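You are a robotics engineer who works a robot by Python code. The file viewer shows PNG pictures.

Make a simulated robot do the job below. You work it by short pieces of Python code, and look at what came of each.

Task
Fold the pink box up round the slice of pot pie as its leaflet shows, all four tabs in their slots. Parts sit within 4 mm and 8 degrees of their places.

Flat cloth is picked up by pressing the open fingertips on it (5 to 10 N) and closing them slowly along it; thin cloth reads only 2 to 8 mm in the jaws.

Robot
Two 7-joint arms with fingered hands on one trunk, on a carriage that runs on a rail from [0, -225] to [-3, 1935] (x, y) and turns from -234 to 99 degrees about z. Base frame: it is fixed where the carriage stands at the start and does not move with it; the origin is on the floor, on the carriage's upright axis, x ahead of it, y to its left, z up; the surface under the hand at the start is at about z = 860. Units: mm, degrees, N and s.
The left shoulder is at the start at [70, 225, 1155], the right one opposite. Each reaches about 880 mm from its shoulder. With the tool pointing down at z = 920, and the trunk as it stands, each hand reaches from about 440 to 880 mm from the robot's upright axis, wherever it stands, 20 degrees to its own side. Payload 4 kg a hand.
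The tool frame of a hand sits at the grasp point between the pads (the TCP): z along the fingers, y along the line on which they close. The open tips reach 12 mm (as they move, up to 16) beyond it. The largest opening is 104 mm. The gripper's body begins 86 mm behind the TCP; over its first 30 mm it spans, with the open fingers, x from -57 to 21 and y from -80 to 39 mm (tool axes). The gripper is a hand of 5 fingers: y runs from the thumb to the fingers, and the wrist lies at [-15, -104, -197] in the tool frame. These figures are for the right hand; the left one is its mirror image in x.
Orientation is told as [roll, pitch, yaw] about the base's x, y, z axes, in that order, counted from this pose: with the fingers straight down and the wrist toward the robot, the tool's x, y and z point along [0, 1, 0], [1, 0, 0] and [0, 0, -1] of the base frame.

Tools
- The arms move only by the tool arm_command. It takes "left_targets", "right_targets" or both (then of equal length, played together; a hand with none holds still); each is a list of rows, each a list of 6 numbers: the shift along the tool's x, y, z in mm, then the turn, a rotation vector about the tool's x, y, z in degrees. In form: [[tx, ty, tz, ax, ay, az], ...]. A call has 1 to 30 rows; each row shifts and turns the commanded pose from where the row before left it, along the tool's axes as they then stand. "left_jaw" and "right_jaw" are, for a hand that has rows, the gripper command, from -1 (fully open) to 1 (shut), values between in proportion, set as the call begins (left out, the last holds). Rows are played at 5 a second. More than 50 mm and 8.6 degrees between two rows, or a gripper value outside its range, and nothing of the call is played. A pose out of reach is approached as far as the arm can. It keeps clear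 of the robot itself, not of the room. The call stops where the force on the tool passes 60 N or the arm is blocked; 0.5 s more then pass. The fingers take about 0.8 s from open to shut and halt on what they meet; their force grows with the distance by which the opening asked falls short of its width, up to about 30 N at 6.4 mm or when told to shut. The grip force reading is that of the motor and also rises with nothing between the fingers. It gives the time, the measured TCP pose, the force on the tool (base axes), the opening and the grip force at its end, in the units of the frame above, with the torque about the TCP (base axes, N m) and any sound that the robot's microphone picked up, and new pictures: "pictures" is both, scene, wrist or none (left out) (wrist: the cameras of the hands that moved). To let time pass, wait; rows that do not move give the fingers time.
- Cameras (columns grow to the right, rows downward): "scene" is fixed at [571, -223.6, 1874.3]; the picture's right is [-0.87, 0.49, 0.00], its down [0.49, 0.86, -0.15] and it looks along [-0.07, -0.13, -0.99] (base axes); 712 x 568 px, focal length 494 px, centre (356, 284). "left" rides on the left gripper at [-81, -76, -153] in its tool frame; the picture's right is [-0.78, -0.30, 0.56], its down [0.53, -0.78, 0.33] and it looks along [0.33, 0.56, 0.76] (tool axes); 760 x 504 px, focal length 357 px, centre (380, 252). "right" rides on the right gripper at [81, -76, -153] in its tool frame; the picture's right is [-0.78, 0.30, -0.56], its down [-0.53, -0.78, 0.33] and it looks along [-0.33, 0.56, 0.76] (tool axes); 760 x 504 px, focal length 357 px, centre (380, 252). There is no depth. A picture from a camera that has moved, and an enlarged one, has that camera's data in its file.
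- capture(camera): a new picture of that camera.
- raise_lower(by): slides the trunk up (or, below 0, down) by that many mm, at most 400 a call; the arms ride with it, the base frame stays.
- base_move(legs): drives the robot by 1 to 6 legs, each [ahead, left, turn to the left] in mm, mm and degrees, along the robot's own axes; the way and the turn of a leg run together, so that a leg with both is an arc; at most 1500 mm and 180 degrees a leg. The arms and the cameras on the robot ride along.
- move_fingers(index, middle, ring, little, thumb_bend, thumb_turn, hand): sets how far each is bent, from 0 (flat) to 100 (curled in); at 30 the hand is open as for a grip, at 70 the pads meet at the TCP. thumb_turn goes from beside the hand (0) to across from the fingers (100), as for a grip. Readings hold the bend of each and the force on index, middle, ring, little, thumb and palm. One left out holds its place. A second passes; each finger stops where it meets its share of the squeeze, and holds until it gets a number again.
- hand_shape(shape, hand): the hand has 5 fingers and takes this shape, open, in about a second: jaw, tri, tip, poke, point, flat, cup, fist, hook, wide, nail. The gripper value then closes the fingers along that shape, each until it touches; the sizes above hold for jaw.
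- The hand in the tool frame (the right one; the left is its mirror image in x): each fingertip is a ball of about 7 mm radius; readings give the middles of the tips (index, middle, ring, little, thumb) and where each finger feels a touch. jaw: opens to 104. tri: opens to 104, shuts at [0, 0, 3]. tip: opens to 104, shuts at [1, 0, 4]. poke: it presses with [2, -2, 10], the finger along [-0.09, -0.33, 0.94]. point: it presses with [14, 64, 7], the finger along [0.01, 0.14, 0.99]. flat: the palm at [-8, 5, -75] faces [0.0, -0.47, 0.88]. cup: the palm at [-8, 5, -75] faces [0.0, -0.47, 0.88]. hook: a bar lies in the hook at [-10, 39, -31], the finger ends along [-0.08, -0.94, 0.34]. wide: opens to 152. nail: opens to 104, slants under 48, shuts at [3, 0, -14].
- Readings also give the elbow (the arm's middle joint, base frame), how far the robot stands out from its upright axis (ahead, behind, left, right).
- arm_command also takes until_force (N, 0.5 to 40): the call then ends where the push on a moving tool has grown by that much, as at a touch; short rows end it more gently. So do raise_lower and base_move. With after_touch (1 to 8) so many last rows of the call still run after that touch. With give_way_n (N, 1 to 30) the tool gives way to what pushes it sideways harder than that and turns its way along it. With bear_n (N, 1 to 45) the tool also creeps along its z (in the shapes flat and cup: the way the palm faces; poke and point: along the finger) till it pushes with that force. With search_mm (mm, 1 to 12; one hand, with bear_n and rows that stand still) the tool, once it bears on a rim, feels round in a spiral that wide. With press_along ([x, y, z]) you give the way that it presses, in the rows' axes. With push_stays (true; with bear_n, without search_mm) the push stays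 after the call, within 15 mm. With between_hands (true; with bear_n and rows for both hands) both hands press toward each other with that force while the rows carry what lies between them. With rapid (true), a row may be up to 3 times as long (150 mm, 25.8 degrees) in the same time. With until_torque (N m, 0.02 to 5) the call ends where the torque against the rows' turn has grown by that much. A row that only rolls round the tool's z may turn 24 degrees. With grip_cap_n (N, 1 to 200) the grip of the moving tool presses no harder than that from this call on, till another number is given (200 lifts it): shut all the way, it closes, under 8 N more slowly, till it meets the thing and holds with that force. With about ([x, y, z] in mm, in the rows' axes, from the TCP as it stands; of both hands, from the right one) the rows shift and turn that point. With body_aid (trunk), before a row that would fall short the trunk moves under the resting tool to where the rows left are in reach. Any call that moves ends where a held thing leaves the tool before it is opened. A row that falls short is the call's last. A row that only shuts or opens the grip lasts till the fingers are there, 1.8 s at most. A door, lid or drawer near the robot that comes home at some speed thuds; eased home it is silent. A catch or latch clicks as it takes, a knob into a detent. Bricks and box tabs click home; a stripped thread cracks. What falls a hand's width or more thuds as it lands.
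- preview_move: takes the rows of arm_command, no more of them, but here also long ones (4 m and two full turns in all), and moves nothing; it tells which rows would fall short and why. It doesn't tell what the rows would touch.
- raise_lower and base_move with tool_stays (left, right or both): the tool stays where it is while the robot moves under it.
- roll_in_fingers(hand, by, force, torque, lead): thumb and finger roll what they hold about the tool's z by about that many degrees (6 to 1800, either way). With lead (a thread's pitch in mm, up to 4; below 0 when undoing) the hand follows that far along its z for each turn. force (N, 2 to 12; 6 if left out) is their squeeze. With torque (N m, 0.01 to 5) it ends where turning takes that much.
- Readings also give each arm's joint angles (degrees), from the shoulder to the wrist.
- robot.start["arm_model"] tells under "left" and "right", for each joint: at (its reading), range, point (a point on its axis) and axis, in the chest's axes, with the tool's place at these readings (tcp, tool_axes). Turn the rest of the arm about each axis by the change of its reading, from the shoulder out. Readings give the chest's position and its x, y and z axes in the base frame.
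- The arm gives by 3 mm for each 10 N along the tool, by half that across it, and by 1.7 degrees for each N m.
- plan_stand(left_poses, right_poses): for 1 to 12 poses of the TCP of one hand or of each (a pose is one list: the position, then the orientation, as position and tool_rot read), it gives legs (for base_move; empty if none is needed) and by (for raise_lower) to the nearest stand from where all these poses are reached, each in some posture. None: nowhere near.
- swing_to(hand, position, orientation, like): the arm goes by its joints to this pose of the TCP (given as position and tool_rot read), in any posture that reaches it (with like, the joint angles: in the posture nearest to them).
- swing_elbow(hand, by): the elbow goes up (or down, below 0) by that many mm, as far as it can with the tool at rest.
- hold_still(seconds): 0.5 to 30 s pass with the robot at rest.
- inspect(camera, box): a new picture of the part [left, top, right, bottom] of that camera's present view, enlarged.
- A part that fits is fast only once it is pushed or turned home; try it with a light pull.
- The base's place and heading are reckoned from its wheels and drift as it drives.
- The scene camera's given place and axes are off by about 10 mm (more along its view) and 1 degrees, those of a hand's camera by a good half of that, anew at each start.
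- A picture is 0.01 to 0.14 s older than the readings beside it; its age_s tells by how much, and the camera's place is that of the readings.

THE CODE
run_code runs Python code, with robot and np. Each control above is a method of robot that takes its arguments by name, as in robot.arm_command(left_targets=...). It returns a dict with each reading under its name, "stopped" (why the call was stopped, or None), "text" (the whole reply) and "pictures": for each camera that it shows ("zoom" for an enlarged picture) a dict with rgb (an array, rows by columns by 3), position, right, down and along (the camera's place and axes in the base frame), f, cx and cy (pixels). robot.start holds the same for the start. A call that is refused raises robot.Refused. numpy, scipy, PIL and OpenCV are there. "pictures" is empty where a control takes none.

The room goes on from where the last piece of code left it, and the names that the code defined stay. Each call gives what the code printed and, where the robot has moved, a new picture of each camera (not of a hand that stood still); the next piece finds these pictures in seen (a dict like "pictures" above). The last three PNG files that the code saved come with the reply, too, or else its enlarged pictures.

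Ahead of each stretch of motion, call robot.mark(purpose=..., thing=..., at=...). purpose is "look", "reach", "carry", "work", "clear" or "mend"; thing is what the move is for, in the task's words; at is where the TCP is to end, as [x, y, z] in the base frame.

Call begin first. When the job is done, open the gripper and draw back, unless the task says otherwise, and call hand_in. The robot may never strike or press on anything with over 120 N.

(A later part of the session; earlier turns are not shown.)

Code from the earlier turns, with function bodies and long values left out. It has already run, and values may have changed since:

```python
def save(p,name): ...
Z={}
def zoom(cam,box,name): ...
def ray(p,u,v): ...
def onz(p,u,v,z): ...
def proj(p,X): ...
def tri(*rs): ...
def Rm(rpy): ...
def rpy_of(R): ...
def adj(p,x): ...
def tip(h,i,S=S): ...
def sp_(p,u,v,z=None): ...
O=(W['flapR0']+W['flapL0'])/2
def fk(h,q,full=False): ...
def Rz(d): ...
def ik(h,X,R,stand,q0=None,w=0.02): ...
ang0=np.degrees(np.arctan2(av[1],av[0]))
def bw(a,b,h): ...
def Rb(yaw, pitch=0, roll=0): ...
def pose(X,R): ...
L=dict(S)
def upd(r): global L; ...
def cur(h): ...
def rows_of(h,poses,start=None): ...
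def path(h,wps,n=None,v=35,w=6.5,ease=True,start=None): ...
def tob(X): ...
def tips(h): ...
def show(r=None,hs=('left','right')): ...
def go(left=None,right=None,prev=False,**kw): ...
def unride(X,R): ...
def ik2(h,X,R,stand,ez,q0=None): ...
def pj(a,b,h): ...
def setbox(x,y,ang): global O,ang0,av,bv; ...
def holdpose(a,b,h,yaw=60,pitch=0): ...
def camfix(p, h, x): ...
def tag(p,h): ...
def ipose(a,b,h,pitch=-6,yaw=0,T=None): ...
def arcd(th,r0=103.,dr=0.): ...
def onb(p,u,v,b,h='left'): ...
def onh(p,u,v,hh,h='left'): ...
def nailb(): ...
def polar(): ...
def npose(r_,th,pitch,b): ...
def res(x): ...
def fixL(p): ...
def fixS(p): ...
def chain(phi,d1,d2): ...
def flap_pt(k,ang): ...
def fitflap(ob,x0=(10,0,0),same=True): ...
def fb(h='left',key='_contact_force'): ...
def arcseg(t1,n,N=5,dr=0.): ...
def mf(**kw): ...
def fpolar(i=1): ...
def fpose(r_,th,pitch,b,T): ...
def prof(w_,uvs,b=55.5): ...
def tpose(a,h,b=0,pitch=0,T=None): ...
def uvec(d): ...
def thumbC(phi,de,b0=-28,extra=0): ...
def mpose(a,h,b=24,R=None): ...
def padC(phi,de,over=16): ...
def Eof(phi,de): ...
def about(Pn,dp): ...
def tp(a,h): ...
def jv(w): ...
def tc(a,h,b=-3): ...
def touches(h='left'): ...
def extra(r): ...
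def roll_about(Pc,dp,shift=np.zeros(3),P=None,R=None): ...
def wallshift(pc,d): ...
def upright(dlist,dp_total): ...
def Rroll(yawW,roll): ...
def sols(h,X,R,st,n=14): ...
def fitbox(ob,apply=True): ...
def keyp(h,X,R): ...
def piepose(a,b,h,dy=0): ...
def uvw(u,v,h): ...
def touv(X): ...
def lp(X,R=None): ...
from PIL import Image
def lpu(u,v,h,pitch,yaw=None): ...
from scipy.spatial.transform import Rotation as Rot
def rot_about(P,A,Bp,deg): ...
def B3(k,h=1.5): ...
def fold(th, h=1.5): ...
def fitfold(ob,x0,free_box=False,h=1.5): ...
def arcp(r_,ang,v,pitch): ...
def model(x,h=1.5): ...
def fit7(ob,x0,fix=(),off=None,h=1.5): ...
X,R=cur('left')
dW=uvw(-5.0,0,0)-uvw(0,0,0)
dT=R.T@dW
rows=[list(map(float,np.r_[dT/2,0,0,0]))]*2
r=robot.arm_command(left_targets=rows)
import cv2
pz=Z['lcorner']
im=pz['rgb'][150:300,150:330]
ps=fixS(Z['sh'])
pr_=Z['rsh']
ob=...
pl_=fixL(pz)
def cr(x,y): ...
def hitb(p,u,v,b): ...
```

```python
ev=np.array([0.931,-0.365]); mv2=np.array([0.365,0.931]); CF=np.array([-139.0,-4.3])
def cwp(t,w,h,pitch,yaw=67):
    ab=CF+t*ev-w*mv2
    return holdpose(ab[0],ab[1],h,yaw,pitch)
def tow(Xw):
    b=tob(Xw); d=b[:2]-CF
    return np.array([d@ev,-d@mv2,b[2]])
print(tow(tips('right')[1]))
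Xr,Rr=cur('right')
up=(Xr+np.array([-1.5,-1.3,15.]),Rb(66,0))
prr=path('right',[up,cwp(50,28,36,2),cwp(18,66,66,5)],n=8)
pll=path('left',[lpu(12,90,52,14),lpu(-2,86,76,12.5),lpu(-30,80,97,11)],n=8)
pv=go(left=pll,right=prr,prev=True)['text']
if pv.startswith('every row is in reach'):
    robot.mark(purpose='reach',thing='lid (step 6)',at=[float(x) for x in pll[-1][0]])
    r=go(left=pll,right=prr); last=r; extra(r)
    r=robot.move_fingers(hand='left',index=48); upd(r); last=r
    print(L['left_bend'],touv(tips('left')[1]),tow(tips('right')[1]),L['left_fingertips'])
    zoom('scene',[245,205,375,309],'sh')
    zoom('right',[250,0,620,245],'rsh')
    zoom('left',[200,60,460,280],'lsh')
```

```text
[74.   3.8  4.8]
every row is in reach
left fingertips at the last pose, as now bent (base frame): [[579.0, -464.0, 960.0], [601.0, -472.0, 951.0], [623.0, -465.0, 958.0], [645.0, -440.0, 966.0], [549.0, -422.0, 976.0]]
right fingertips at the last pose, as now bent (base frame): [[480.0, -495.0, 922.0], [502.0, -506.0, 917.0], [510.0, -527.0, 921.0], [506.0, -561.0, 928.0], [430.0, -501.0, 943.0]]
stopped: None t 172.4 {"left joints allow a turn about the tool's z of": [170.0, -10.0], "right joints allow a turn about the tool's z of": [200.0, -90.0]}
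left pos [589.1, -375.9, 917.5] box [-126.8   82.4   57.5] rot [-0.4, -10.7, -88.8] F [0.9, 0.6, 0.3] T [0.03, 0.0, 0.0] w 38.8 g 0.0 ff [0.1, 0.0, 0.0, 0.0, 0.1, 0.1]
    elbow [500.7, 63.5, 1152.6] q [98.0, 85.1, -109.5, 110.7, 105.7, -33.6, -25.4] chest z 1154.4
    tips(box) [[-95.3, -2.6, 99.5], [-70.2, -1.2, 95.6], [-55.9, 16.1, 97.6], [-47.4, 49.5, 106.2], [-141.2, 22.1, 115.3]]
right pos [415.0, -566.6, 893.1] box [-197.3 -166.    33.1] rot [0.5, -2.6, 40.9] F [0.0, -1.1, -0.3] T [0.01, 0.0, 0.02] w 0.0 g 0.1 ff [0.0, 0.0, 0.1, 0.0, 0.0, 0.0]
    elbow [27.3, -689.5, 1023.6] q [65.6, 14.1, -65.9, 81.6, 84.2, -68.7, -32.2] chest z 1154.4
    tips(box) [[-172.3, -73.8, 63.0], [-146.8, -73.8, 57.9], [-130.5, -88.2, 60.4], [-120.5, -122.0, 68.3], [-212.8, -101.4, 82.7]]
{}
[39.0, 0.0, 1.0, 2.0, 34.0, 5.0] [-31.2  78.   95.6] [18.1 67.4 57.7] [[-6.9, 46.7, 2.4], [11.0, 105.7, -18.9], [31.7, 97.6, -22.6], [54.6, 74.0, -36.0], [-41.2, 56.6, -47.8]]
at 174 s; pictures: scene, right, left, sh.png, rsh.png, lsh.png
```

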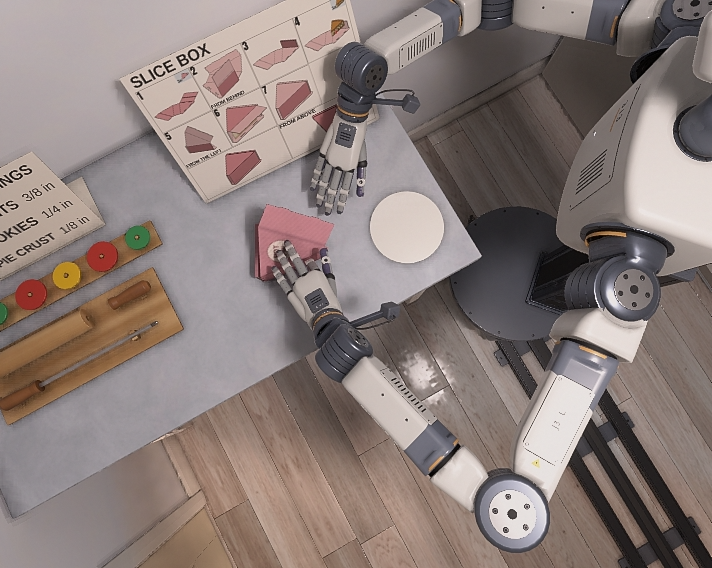

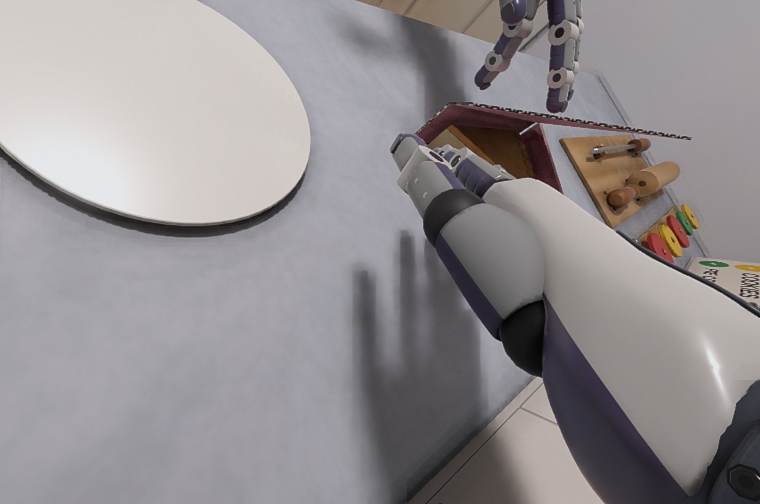

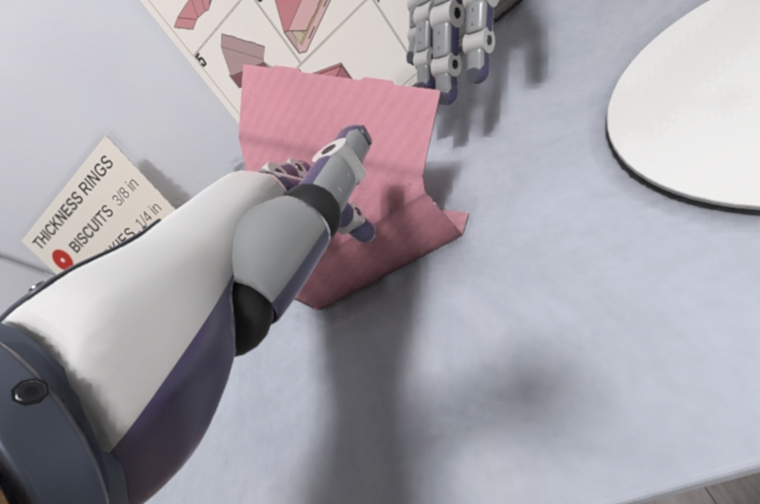

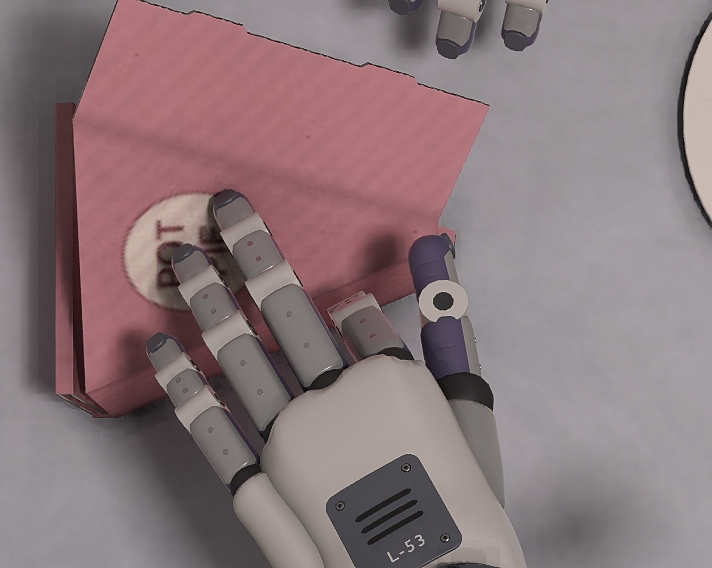

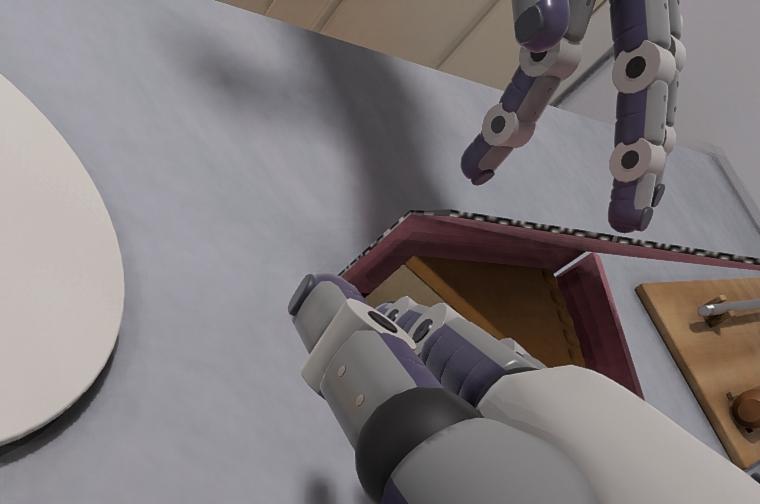

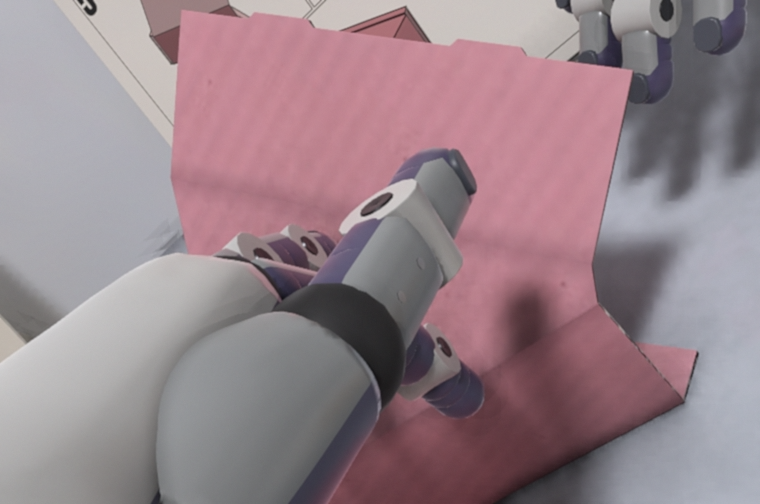

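```python
r=robot.capture(camera='right'); print([k for k in r.keys()][:40])
if 'left_bend' in r: upd(r); print(r['left_bend'],r['left_fingertips'])
X,R=cur('left')
def in_tool_plane(p,u,v,xt):
    o,d=ray(p,u,v); o=R.T@(o-X); d=R.T@d
    t=(xt-o[0])/d[0]; return o+t*d
pr_=Z['rsh']
for nm,(u,v),xt in [('idx DIP axis',(498,124),-14),('idx PIP axis',(540,56),-14.5),('idx tip',(478,165),-7),('idx nail end',(478,184),-7),('DIP front',(533,131),-7),('PIP front',(580,60),-7),('mid tip',(628,214),11),('mid DIP',(630,160),3.5),('mid PIP',(636,66),3)]:
    print(nm,np.round(in_tool_plane(pr_,u,v,xt),1))
ps=fixS(Z['sh'])
for nm,(u,v) in [('PIP front',(352,293)),('mid nail',(226,190))]:
    for hh in (90,100): print(nm,hh,np.round(R.T@(onz(ps,u,v,860+hh)-X),1))
```

```text
['stopped', 'text', 'taken', 'pictures']
idx DIP axis [-14.   52.7 -14.7]
idx PIP axis [-14.5  49.7 -38.9]
idx tip [-7.  53.1  2.1]
idx nail end [-7.  58.4  6.7]
DIP front [ -7.   62.5 -20. ]
PIP front [ -7.   59.3 -45.2]
mid tip [ 11.  106.2 -20.3]
mid DIP [  3.5  94.7 -33.8]
mid PIP [  3.   72.7 -53.9]
PIP front 90 [ -9.8  61.3 -21.4]
PIP front 100 [ -9.8  60.9 -31.7]
mid nail 90 [ 10.6 115.9 -11.3]
mid nail 100 [ 10.4 115.  -21.6]
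at 174 s; pictures: none, as the robot has not moved
```

```python
zoom('right',[440,0,620,120],'rsh2')
zoom('scene',[280,235,340,283],'sh2')
```

```text
at 174 s; pictures: rsh2.png, sh2.png
```

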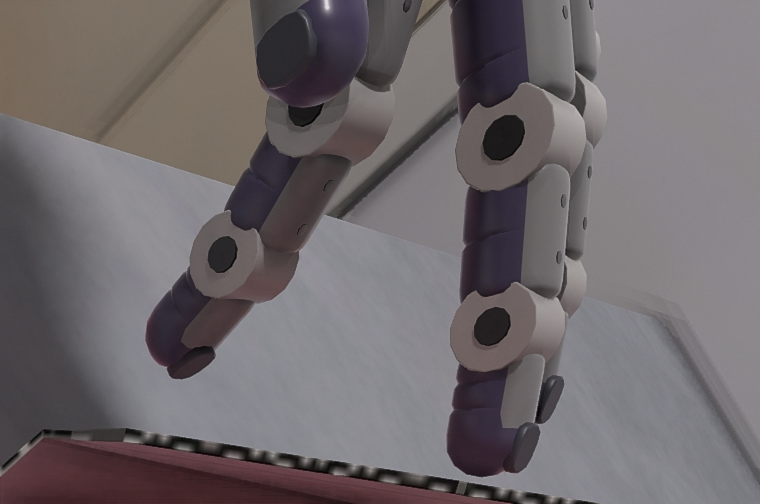

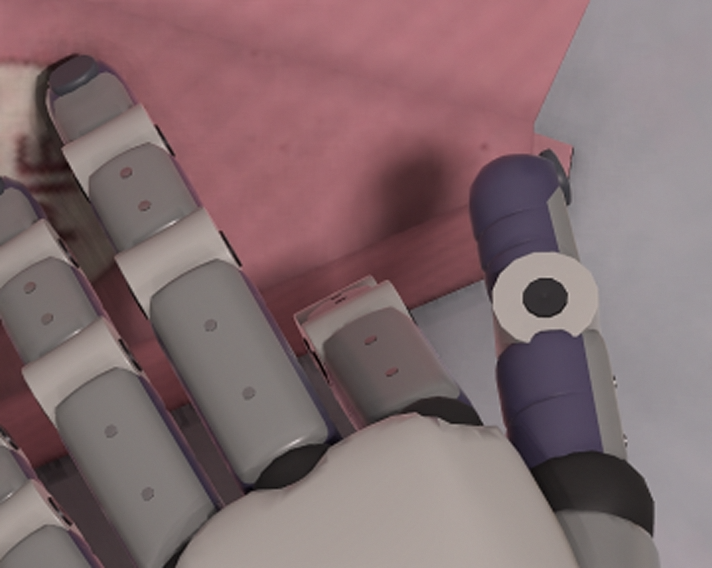

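```python
pr_=Z['rsh2']
for nm,(u,v),xt in [('idx DIP axis',(223,254),-15),('idx PIP axis',(304,110),-15.5),('idx tip',(177,338),-7),('idx nail end',(175,377),-7),('mid tip',(482,440),11),('mid DIP',(492,326),2.5),('mid PIP',(504,137),1.5)]:
    print(nm,np.round(in_tool_plane(pr_,u,v,xt),1))
ps=fixS(Z['sh2'])
for nm,(u,v),hh in [('DIP front',(335,294),85),('PIP front',(344,302),105),('mid nail',(68,55),99),('mid DIP',(108,133),106)]:
    print(nm,hh,np.round(R.T@(onz(ps,u,v,860+hh)-X),1))
```

```text
idx DIP axis [-15.   53.3 -15. ]
idx PIP axis [-15.5  49.  -39.1]
idx tip [-7.  52.4  2.7]
idx nail end [-7.  57.4  7.7]
mid tip [ 11.  105.7 -19.4]
mid DIP [  2.5  94.8 -34. ]
mid PIP [  1.5  73.5 -53.8]
DIP front 85 [ -6.8  60.4 -16.5]
PIP front 105 [ -7.6  57.9 -37.4]
mid nail 99 [ 11.2 115.8 -20.4]
mid DIP 106 [ 11.7 100.8 -30.4]
at 174 s; pictures: none, as the robot has not moved
```

```python
pll=path('left',[lpu(-42.7,80,87.2,10.5),lpu(-49.5,80,75.3,10),lpu(-53,80,62,9)],n=7)
prr=path('right',[cwp(18,66,67,5)],n=7)
pv=go(left=pll,right=prr,prev=True)['text']
if pv.startswith('every row is in reach'):
    robot.mark(purpose='work',thing='lid (step 6)',at=[float(x) for x in pll[-1][0]])
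    r=go(left=pll,right=prr); last=r; extra(r)
    print(L['left_bend'],touv(tips('left')[1]),tow(tips('right')[1]),L['left_fingertips'],touches('left'))
    zoom('scene',[235,195,365,299],'sh')
    zoom('right',[380,30,620,190],'rsh')
    zoom('left',[200,60,500,300],'lsh')
```

```text
every row is in reach
left fingertips at the last pose, as now bent (base frame): [[581.0, -441.0, 891.0], [598.0, -495.0, 922.0], [619.0, -486.0, 925.0], [642.0, -461.0, 933.0], [546.0, -443.0, 943.0]]
right fingertips at the last pose, as now bent (base frame): [[480.0, -495.0, 931.0], [502.0, -506.0, 927.0], [509.0, -528.0, 930.0], [504.0, -561.0, 937.0], [429.0, -501.0, 949.0]]
stopped: None t 175.7 {'left_touch': [None, [10.0, 105.7, -13.6], None, None, None], "left joints allow a turn about the tool's z of": [170.0, 0.0], "right joints allow a turn about the tool's z of": [200.0, -100.0]}
left pos [587.0, -392.9, 887.9] box [-121.    66.3   27.9] rot [0.2, -9.1, -89.5] F [-1.2, 0.2, 1.8] T [-0.1, 0.01, 0.03] w 51.2 g 0.2 ff [0.0, 0.9, 0.1, 0.0, 0.0, 0.0]
    elbow [517.6, 38.2, 1158.5] q [94.4, 80.1, -111.4, 108.5, 102.0, -29.0, -22.8] chest z 1157.9
    tips(box) [[-110.2, 32.0, 29.6], [-65.5, -21.0, 64.7], [-50.7, -2.0, 65.8], [-41.9, 31.1, 75.3], [-135.9, 4.4, 83.9]]
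right pos [416.9, -565.5, 898.1] box [-196.1 -164.1   38.1] rot [0.0, -4.8, 40.3] F [-0.7, 0.0, 1.1] T [0.0, 0.03, -0.04] w 0.0 g 0.1 ff [0.0, 0.0, 0.0, 0.1, 0.0, 0.0]
    elbow [22.1, -689.4, 1020.7] q [64.5, 14.8, -65.1, 82.5, 84.2, -66.9, -32.5] chest z 1157.9
    tips(box) [[-170.8, -73.2, 71.5], [-145.2, -73.4, 67.0], [-129.1, -88.0, 69.4], [-117.9, -120.3, 76.7], [-212.0, -101.0, 89.4]]
{}
[48.0, 0.0, 1.0, 2.0, 34.0, 5.0] [-51.3  81.   64.7] [19.5 66.6 67. ] [[-5.9, 35.3, 3.9], [9.9, 107.5, -20.0], [31.7, 97.6, -22.6], [54.6, 74.0, -36.0], [-41.2, 56.6, -47.8]] [None, [-65.7, -20.2, 58.1], None, None, None]
at 176 s; pictures: scene, right, left, sh.png, rsh.png, lsh.png
```

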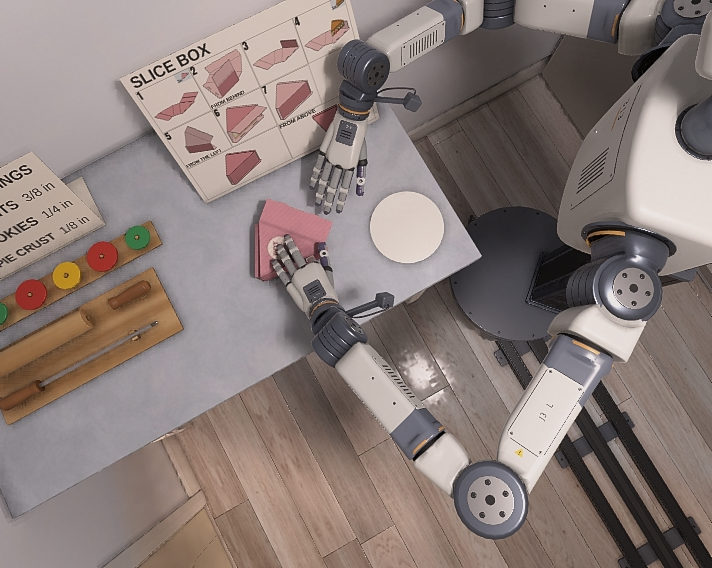

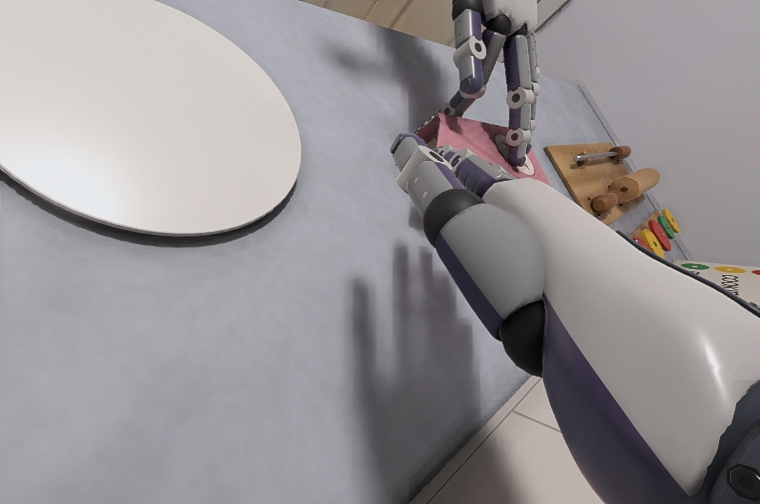

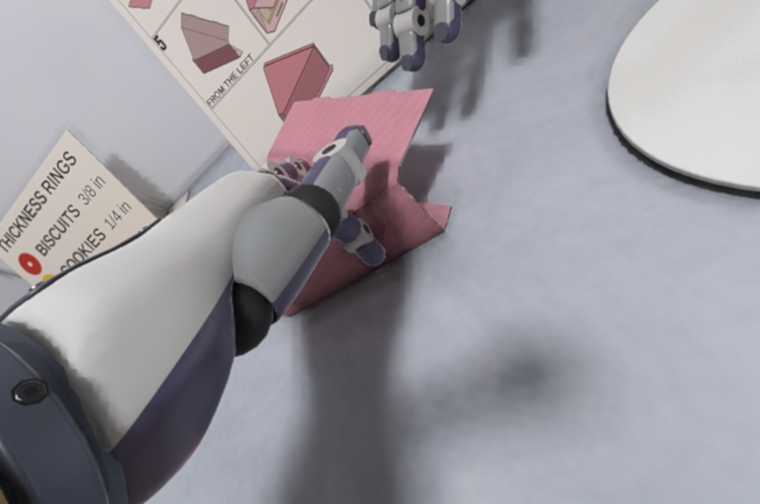

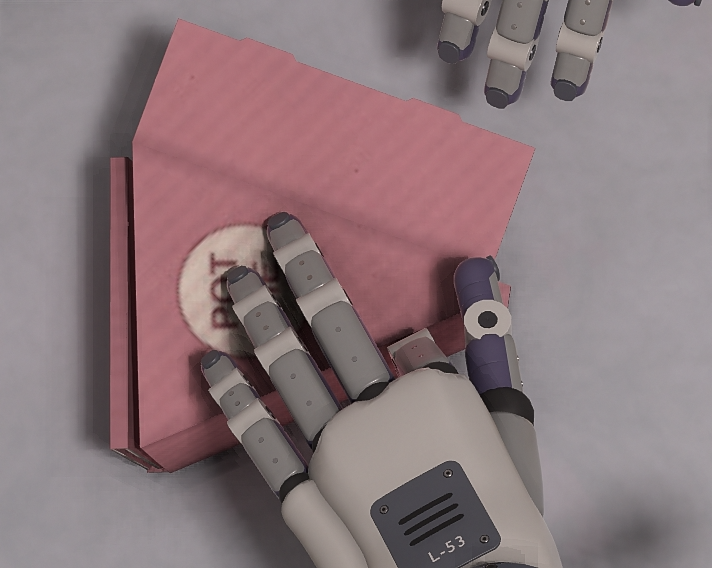

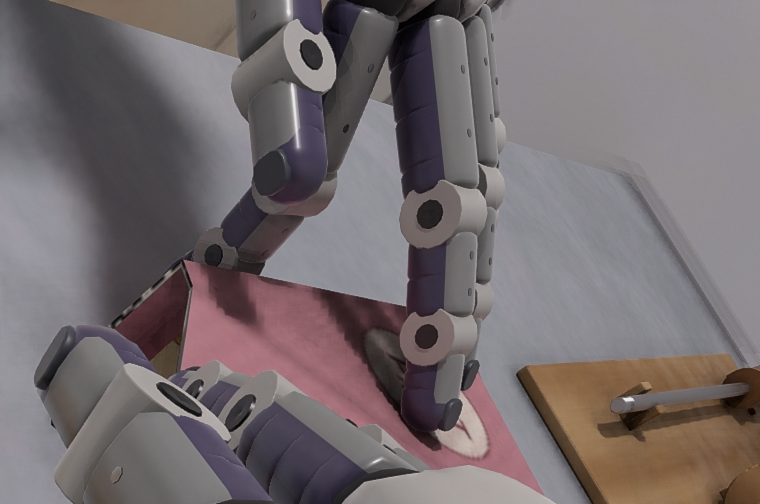

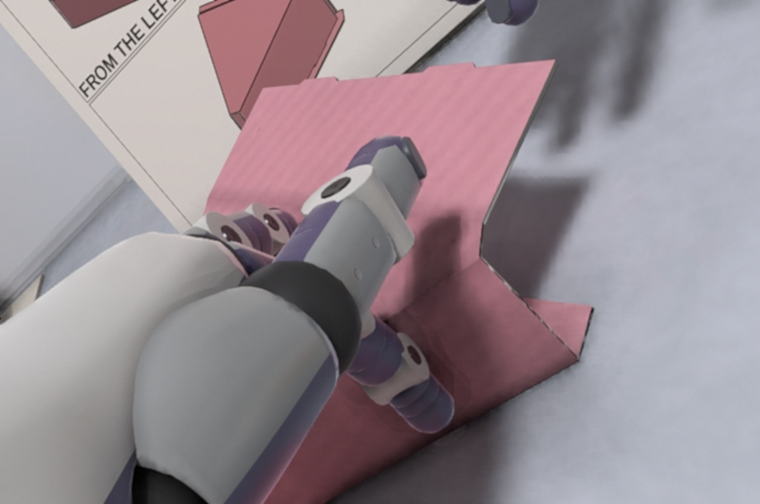

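```python
ps=fixS(Z['sh']); pr_=Z['rsh']; pl_=fixL(Z['lsh'])
ob=[('lidB',ps,141,448),('cwB',ps,133,143),('cwEB',ps,178,19),('cwEF',ps,534,149),('sideB',ps,170,472),('tipR',ps,510,287),
    ('lidF',pl_,482,257),('cwF',pl_,483,225),('cwEF',pl_,555,60),('cwEB',pl_,262,87),('tipL',pl_,578,359),('tipR',pl_,592,307)]
x=fit7(ob,[90,85,0,0.2,0.1,-0.4,0],fix=(6,),off=pl_,h=0.3)
P=model(x,0.3)
for k in ['cwF','cwB','cwEF','cwEB','lidF','lidB','t3a','t3b']: print(k,np.round(P[k],1),np.round(tow(bw(*P[k])),1))
print(np.round(proj(ps,tips('right')[1]),1))
zoom('scene',[310,195,360,235],'rf')
print(np.round(proj(fixS(Z['rf']),tips('right')[1]),1))
```

```text
th1,th2,th3,dx,dy,rot,tilt [92.1 79.5  2.4  1.3 -1.1 -0.8  0. ] off [ 0.6 -1.2] res [ 0.1  0.2 -0.3  0.4  0.2 -0.2  0.2 -0.1 -0.1 -0.3 -0.3 -0.1 -0.4  0.2
 -0.5 -0.5  0.2 -0.1  0.   0.   0.4  0.1  0.4  0.3]
cwF [-137.2   -5.8   52.4] [ 2.3  0.8 52.4]
cwB [ -7.6 -58.1  66. ] [141.9   2.1  66. ]
cwEF [-155.7  -51.7   55.8] [ 1.8 50.2 55.8]
cwEB [ -26.4 -104.1   69.3] [141.3  51.8  69.3]
lidF [-137.5    4.1   50.7] [-1.7 -8.3 50.7]
lidB [-5.8 53.4 50.2] [ 103.  -102.3   50.2]
t3a [-128.7  -64.8   58.8] [31.7 52.6 58.8]
t3b [-112.1  -71.7   60.6] [49.7 52.9 60.6]
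[502.1  85.1]
[239.  221.1]
at 176 s; pictures: rf.png
```

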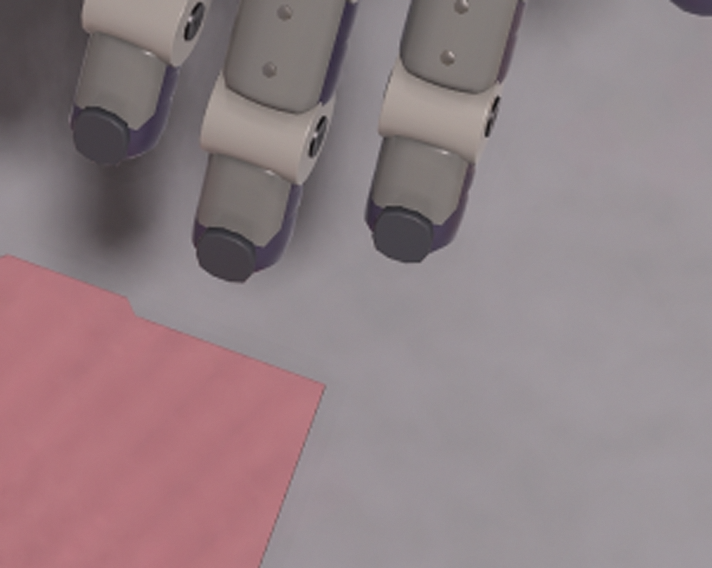

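```python
prr=path('right',[cwp(20,55,68.5,5),cwp(20,45.5,65.5,5),cwp(20,44.5,56,7),cwp(20,40,39,11),cwp(20,32,28.5,14)],n=12)
pv=go(right=prr,prev=True)['text']
if pv.startswith('every row is in reach'):
    robot.mark(purpose='work',thing='closing wall (step 7)',at=[float(x) for x in prr[-1][0]])
    r=go(right=prr); last=r; extra(r)
    print(touv(tips('left')[1]),tow(tips('right')[1]),L['left_finger forces'],touches('left'),touches('right'))
    zoom('scene',[235,195,365,299],'sh')
    zoom('right',[320,20,620,220],'rsh')
    zoom('left',[200,60,500,300],'lsh')
```

```text
every row is in reach
right fingertips at the last pose, as now bent (base frame): [[505.0, -473.0, 891.0], [527.0, -484.0, 888.0], [534.0, -506.0, 890.0], [529.0, -539.0, 893.0], [452.0, -481.0, 902.0]]
stopped: None t 178.6 {'right_touch': [None, [-10.0, 109.3, -15.4], None, None, None], "right joints allow a turn about the tool's z of": [130.0, -80.0]}
right pos [444.0, -539.5, 844.1] box [-183.4 -128.8  -15.9] rot [-0.2, -14.7, 40.5] F [-0.2, 0.4, 1.9] T [0.15, -0.24, 0.08] w 0.0 g 0.1 ff [0.1, 2.2, 0.0, 0.0, 0.1, 0.0]
    elbow [20.9, -664.5, 975.6] q [55.3, 11.8, -63.1, 77.4, 85.1, -56.6, -42.9] chest z 1157.9
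    tips(box) [[-161.3, -44.3, 33.1], [-134.4, -40.6, 31.7], [-119.5, -58.7, 31.6], [-108.4, -92.8, 34.6], [-203.5, -74.4, 43.4]]
{}
[-50.1  79.9  63.7] [17.6 32.1 31.7] [0.1, 0.0, 0.1, 0.0, 0.0, 0.0] [] [None, [-134.6, -38.9, 26.8], None, None, None]
at 179 s; pictures: scene, right, sh.png, rsh.png, lsh.png
```

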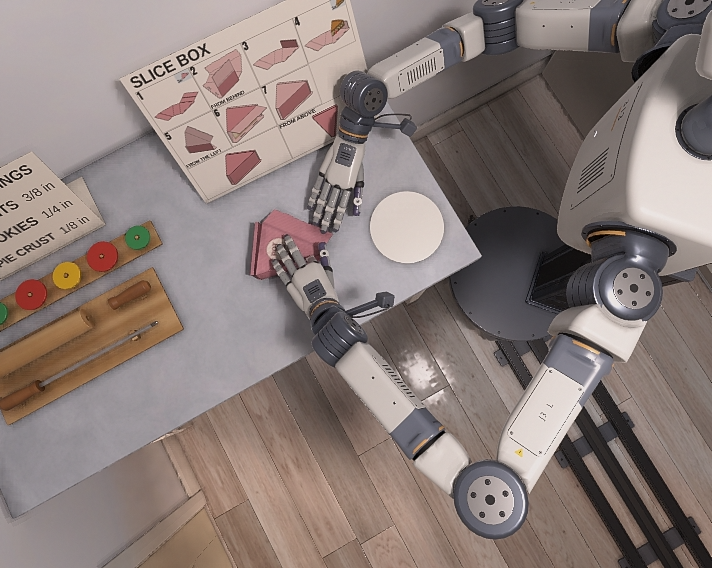

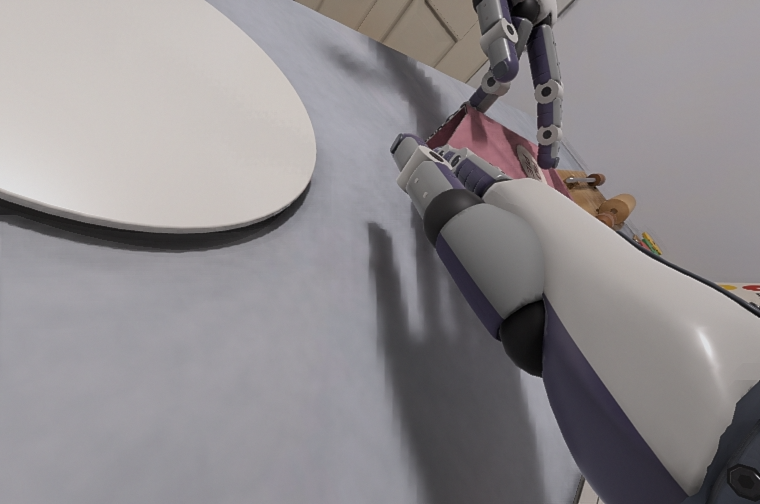

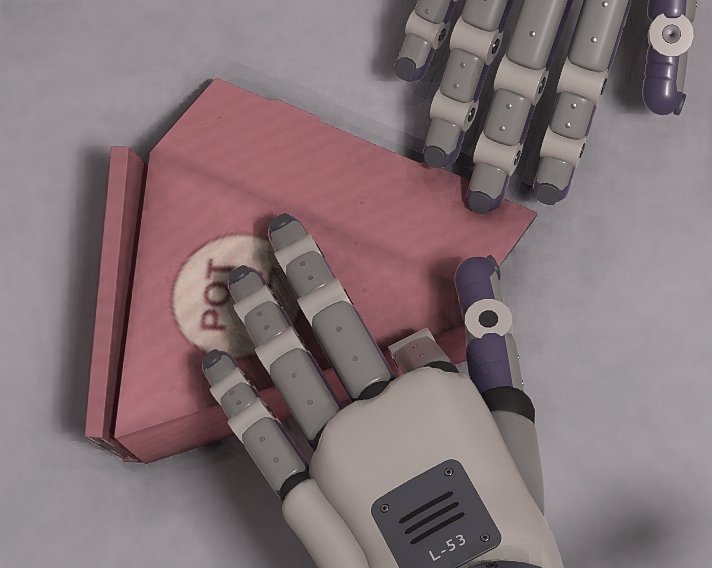

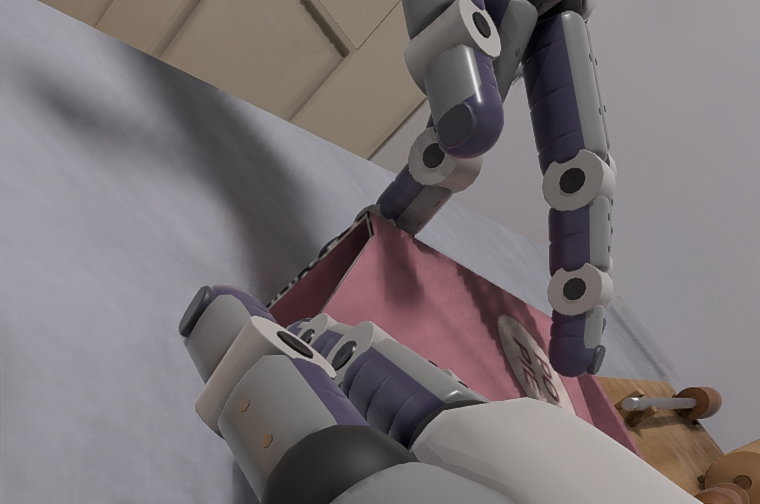

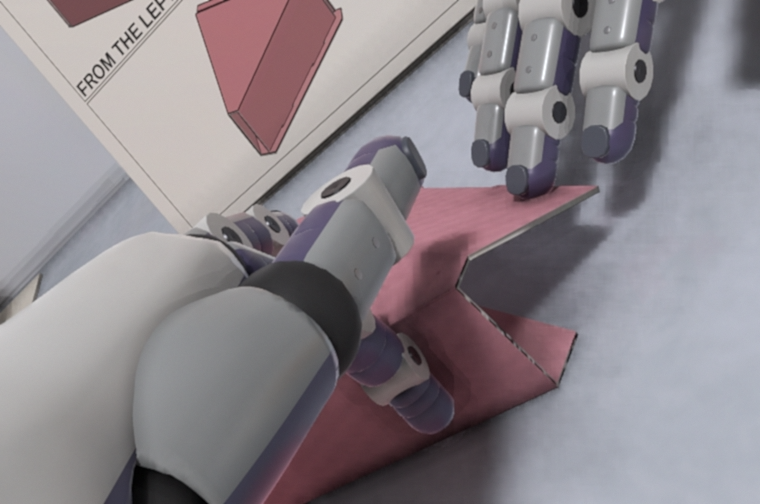

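```python
ps=fixS(Z['sh']); pr_=Z['rsh']; pl_=fixL(Z['lsh'])
ob=[('lidB',ps,115,437),('cwB',ps,150,154),('cwEB',ps,216,78),('cwEF',ps,538,213),('sideB',ps,146,463),
    ('lidF',pl_,457,288),('cwF',pl_,466,259),('cwEF',pl_,598,186),('tipL',pl_,558,386),('tipR',pl_,576,334)]
x=fit7(ob,[90,95,20,0.2,0.1,-5,0],fix=(6,),h=0.3)
x=fit7(ob,[90,95,20,0.2,0.1,-5,0],h=0.3)
P=model(x,0.3)
for k in ['cwF','cwB','cwEF','cwEB','lidF','lidB','t3a','t3b','tipL','tipR','sideB']: print(k,np.round(P[k],1),np.round(tow(bw(*P[k])),1))
print(tob(onz(ps,112,147,911)),tob(onz(ps,86,436,911)))
zoom('left',[340,130,480,260],'ltip')
```

```text
th1,th2,th3,dx,dy,rot,tilt [92.6 95.8 25.4  5.8 -0.6 -5.7  0. ] off [] res [ 0.6 -0.  -0.   0.2  0.1 -0.  -0.6 -0.8  0.  -0.5 -0.1  0.3  0.1  0.1
  0.1  0.5 -0.   0.2  0.2  0.3]
th1,th2,th3,dx,dy,rot,tilt [92.3 95.9 25.3  5.9 -0.5 -5.7  0.4] off [] res [ 0.6  0.  -0.   0.2  0.  -0.  -0.5 -0.8 -0.1 -0.5 -0.1  0.3  0.1  0.
  0.2  0.5 -0.1  0.3  0.1  0.4]
cwF [-132.8    0.9   49.8] [ 3.9 -7.1 49.8]
cwB [ -8.2 -62.2  35.9] [142.9   6.2  35.9]
cwEF [-154.   -36.    23.9] [-2.4 34.9 23.9]
cwEB [-29.7 -99.1   9.9] [136.4  48.4   9.9]
lidF [-132.3   10.9   50.7] [  0.7 -16.6  50.7]
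lidB [ 3.2 48.8 50.9] [ 113.  -101.3   50.9]
t3a [-128.2  -51.    19.8] [27.1 39.6 19.8]
t3b [-112.2  -59.2   18. ] [45.  41.4 18. ]
tipL [-132.6   12.6    0.4] [ -0.2 -18.1   0.4]
tipR [-137.    -4.4    0.3] [ 1.9 -0.6  0.3]
sideB [ 2.6 50.4  1. ] [ 111.8 -102.6    1. ]
[  3.  -61.5  51. ] [14.5 47.9 51. ]
at 179 s; pictures: ltip.png
```

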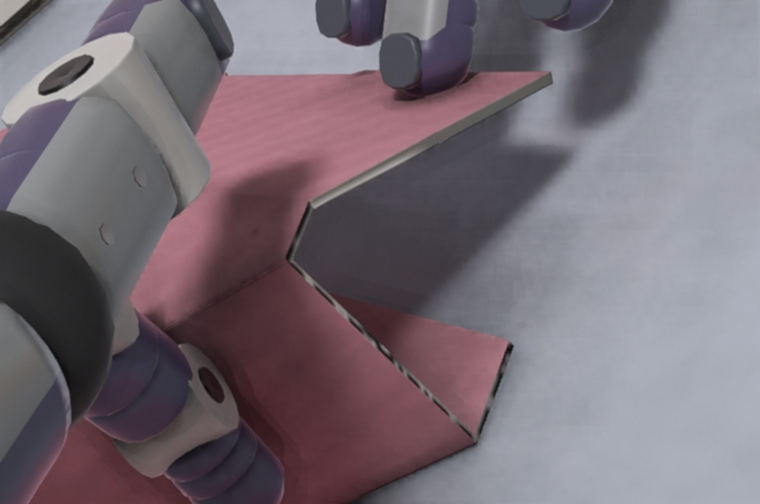

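```python
def applyfit(x):
    c=np.array([-60,0,0.]); o=c+Rot.from_euler('z',x[5],degrees=True).apply(-c)+np.array([x[3],x[4],0])
    W=bw(*o); a0=ang0
    print('old',O,ang0)
    setbox(W[0],W[1],a0+x[5])
    print('new',O,ang0)
print(O,ang0)
x=fit7(ob,[90,95,20,0.2,0.1,-5,0],fix=(6,),h=0.3)
applyfit(x)
x=fit7(ob,[90,95,20,0,0,0,0],fix=(6,),h=0.3)
P=model(x,0.3)
for k in ['cwF','cwB','cwEF','cwEB','lidF','lidB']: print(k,np.round(P[k],1),np.round(tow(bw(*P[k])),1))
print('right ball',np.round(tow(tips('right')[1]),1),'touch',np.round(tow(bw(*touches('right')[1])),1))
X,R=cur('left')
print('left knuckle front (u,v,h)',np.round(touv(X+R@np.array([-7,49.3,-13.2])),1),np.round(touv(X+R@np.array([-14,49.3,-13.2])),1),np.round(touv(X+R@np.array([0,49.3,-13.2])),1))
print('right yaw in box',L['right_tool_rot'][2]-ang0)
```

```text
[ 665.6 -506.3  862. ] -26.55101219320297
th1,th2,th3,dx,dy,rot,tilt [92.6 95.8 25.4  5.8 -0.6 -5.7  0. ] off [] res [ 0.6 -0.  -0.   0.2  0.1 -0.  -0.6 -0.8  0.  -0.5 -0.1  0.3  0.1  0.1
  0.1  0.5 -0.   0.2  0.2  0.3]
old [ 665.6 -506.3  862. ] -26.55101219320297
new [ 667.7 -514.7  862. ] -32.28199077765686
th1,th2,th3,dx,dy,rot,tilt [92.6 95.8 25.4  0.  -0.  -0.   0. ] off [] res [ 0.6 -0.  -0.   0.2  0.1 -0.  -0.6 -0.8  0.  -0.5 -0.1  0.3  0.1  0.1
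  0.1  0.5 -0.   0.2  0.2  0.3]
cwF [-138.2   -6.4   49.7] [ 1.5  1.7 49.7]
cwB [ -8.  -56.9  35.4] [141.1   1.1  35.4]
cwEF [-155.7  -45.2   23.9] [-0.6 44.2 23.9]
cwEB [-25.8 -95.7   9.4] [138.7  43.8   9.4]
lidF [-138.7    3.6   50.6] [-2.6 -7.4 50.6]
lidB [-7.7 54.7 50.2] [ 100.7 -102.9   50.2]
right ball [18.9 39.3 31.7] touch [17.9 37.9 26.8]
left knuckle front (u,v,h) [  1.5 112.6  48.4] [  0.1 119.4  48.4] [  2.9 105.7  48.4]
right yaw in box 72.78199077765686
at 179 s; pictures: none, as the robot has not moved
```

```python
prr=path('right',[cwp(19,34,22,14.5,72.8),cwp(19,29,17.5,14.5,72.8),cwp(19,25,15.5,14.5,72.8)],n=7)
X,R=cur('left')
tl=(X+uvw(-2.5,0,0)-uvw(0,0,0),R)
pll=path('left',[tl],n=3); pll=pll+[pll[-1]]*4
pv=go(left=pll,right=prr,prev=True)['text']
if pv.startswith('every row is in reach'):
    robot.mark(purpose='work',thing='closing wall (step 7)',at=[float(x) for x in prr[-1][0]])
    r=go(left=pll,right=prr); last=r; extra(r)
    print(touv(tips('left')[1]),tow(tips('right')[1]),L['left_finger forces'],touches('left'),touches('right'))
    zoom('scene',[235,195,365,299],'sh')
    zoom('right',[320,20,620,220],'rsh')
    zoom('left',[200,60,500,300],'lsh')
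```

```text
every row is in reach
left fingertips at the last pose, as now bent (base frame): [[581.0, -432.0, 888.0], [598.0, -498.0, 923.0], [619.0, -488.0, 925.0], [642.0, -463.0, 933.0], [545.0, -445.0, 943.0]]
right fingertips at the last pose, as now bent (base frame): [[517.0, -464.0, 876.0], [541.0, -474.0, 874.0], [547.0, -496.0, 875.0], [541.0, -530.0, 877.0], [465.0, -472.0, 887.0]]
stopped: None t 180.6 {'right_touch': [None, [-14.9, 113.8, -18.8], None, None, None], "left joints allow a turn about the tool's z of": [170.0, 0.0], "right joints allow a turn about the tool's z of": [120.0, -70.0]}
left pos [585.7, -395.8, 886.6] box [-132.8   56.7   26.6] rot [0.2, -9.0, -89.4] F [0.6, 0.0, -0.1] T [-0.02, -0.01, 0.0] w 50.8 g 0.2 ff [0.3, 0.0, 0.0, 0.1, 0.0, 0.0]
    elbow [517.7, 33.8, 1155.5] q [94.4, 79.8, -111.4, 108.4, 101.5, -29.0, -22.1] chest z 1158.5
    tips(box) [[-119.6, 21.4, 28.0], [-68.0, -22.8, 62.6], [-55.8, -4.1, 64.3], [-50.4, 29.7, 73.9], [-141.2, -6.4, 82.5]]
right pos [459.3, -529.3, 829.5] box [-168.3 -123.6  -30.5] rot [0.0, -15.0, 40.4] F [-2.1, -1.9, 3.1] T [0.23, -0.39, 0.03] w 0.0 g 0.0 ff [0.1, 3.9, 0.0, 0.0, 0.0, 0.0]
    elbow [35.5, -650.6, 969.7] q [54.7, 8.8, -63.5, 73.6, 84.6, -55.4, -44.6] chest z 1158.5
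    tips(box) [[-154.6, -37.7, 19.0], [-129.2, -33.7, 15.2], [-111.6, -47.8, 17.3], [-97.1, -80.7, 20.1], [-193.6, -71.9, 29.2]]
{}
[-52.1  84.   62.6] [19.9 23.8 15.2] [0.3, 0.0, 0.0, 0.1, 0.0, 0.0] [] [None, [-122.8, -27.8, 17.1], None, None, None]
at 181 s; pictures: scene, right, sh.png, rsh.png, lsh.png
```

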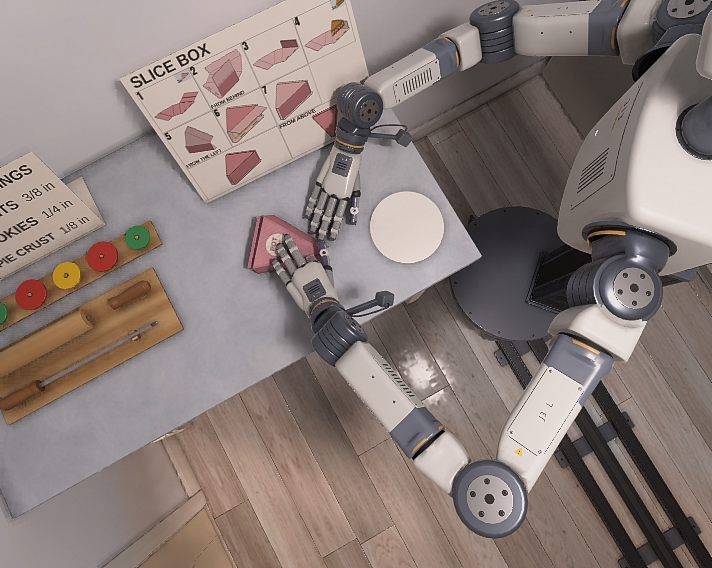

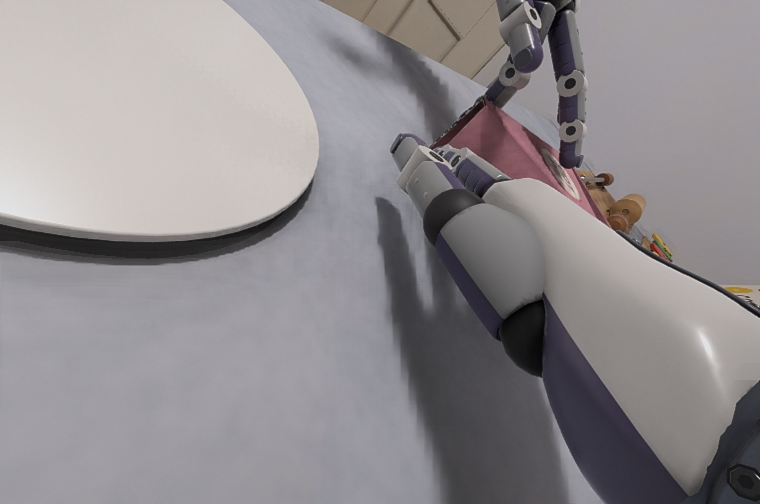

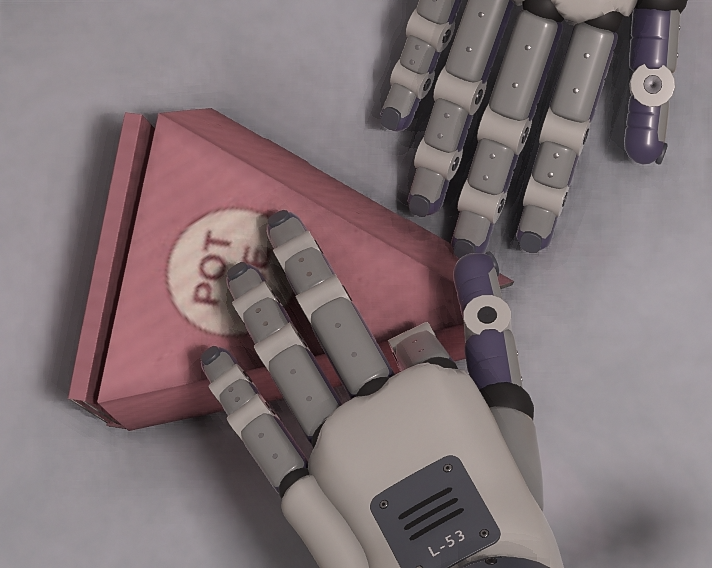

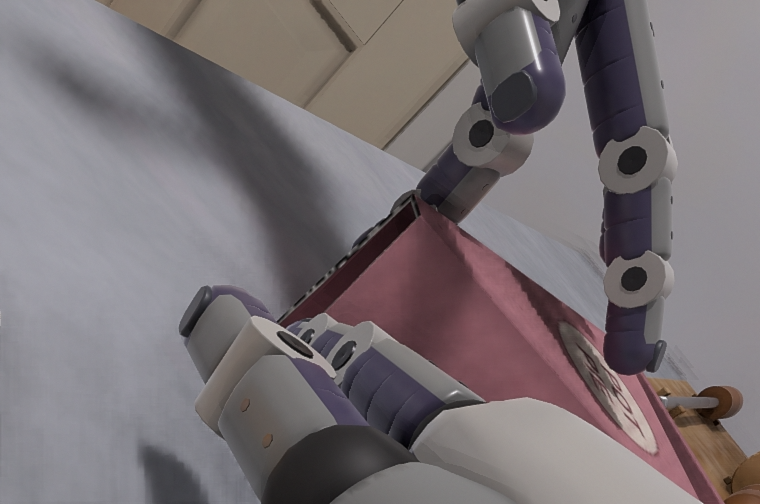

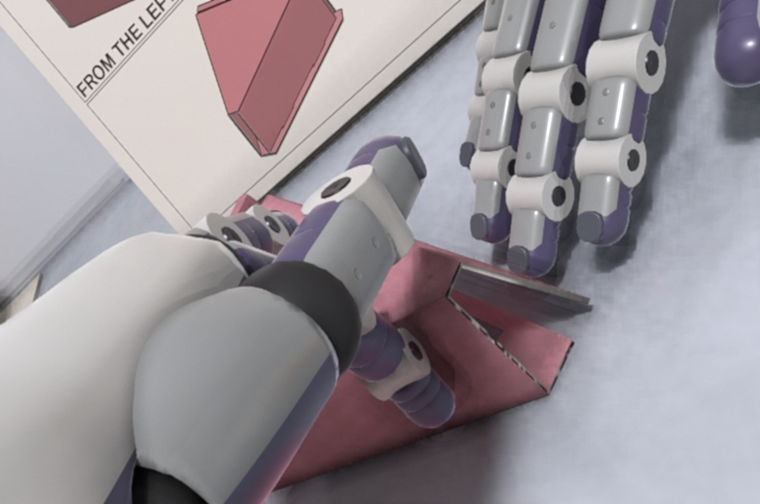

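```python
ps=fixS(Z['sh']); pr_=Z['rsh']; pl_=fixL(Z['lsh'])
ob=[('lidB',ps,97,401),('cwB',ps,159,114),('cwEB',ps,212,108),('cwEF',ps,514,281),('sideB',ps,129,430),
    ('lidF',pl_,449,294),('cwF',pl_,459,264),('cwEF',pl_,588,300),('tipL',pl_,548,394),('tipR',pl_,573,343)]
x=fit7(ob,[90,92,55,0.2,0.1,-5,0],fix=(6,),h=0.3)
x7=fit7(ob,[90,92,55,0.2,0.1,-5,0],h=0.3)
applyfit(x)
x=fit7(ob,[90,92,55,0,0,0,0],fix=(6,),h=0.3)
P=model(x,0.3)
for k in ['cwF','cwB','cwEF','cwEB','lidF','lidB','t3a','t4b']: print(k,np.round(P[k],1),np.round(tow(bw(*P[k])),1))
print('right ball',np.round(tow(tips('right')[1]),1))
print('centre',bw(-60,0,0))
print(np.round(tob(onz(ps,126,113,911)),1),np.round(tob(onz(ps,68,400,911)),1))
```

```text
th1,th2,th3,dx,dy,rot,tilt [93.4 91.5 64.2  3.  -7.7 -5.7  0. ] off [] res [ 0.  -0.7 -1.2  0.3 -0.6  0.6 -0.9 -1.4 -0.7 -1.   0.3  1.1  0.7  0.5
  1.9  0.6  1.1  0.6  0.7  0.5]
th1,th2,th3,dx,dy,rot,tilt [93.2 91.6 64.1  3.1 -7.6 -5.7  0.2] off [] res [ 0.1 -0.7 -1.1  0.3 -0.7  0.6 -0.9 -1.4 -0.7 -1.   0.3  1.1  0.7  0.5
  1.9  0.6  1.1  0.6  0.7  0.5]
old [ 667.7 -514.7  862. ] -32.28199077765686
new [ 662.7 -527.7  862. ] -37.997399190409666
th1,th2,th3,dx,dy,rot,tilt [93.4 91.5 64.2  0.  -0.  -0.   0. ] off [] res [ 0.  -0.7 -1.2  0.3 -0.6  0.6 -0.9 -1.4 -0.7 -1.   0.3  1.1  0.7  0.5
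  1.9  0.6  1.1  0.6  0.7  0.5]
cwF [-138.    -7.1   50.3] [ 2.   2.2 50.3]
cwB [ -7.5 -58.1  41.8] [142.1   2.1  41.8]
cwEF [-147.2  -24.1    4.2] [-0.4 21.5  4.2]
cwEB [-17.1 -75.2  -4.4] [139.4  21.5  -4.4]
lidF [-138.5    3.    50.6] [-2.2 -7.  50.6]
lidB [-7.4 54.1 50.1] [ 101.2 -102.4   50.1]
t3a [-119.7  -35.8    0.5] [29.4 22.3  0.5]
t4b [-41.4 -66.5  -4.8] [113.5  22.3  -4.8]
right ball [19.6 23.3 15.2]
centre [ 615.4 -490.7  860. ]
[  1.5 -54.8  51. ] [ 3.  56.2 51. ]
at 181 s; pictures: none, as the robot has not moved
```

```python
zoom('left',[370,150,470,235],'ltip')
zoom('scene',[240,205,290,280],'sback')
zoom('scene',[295,230,345,270],'stip')
```

```text
at 181 s; pictures: ltip.png, sback.png, stip.png
```

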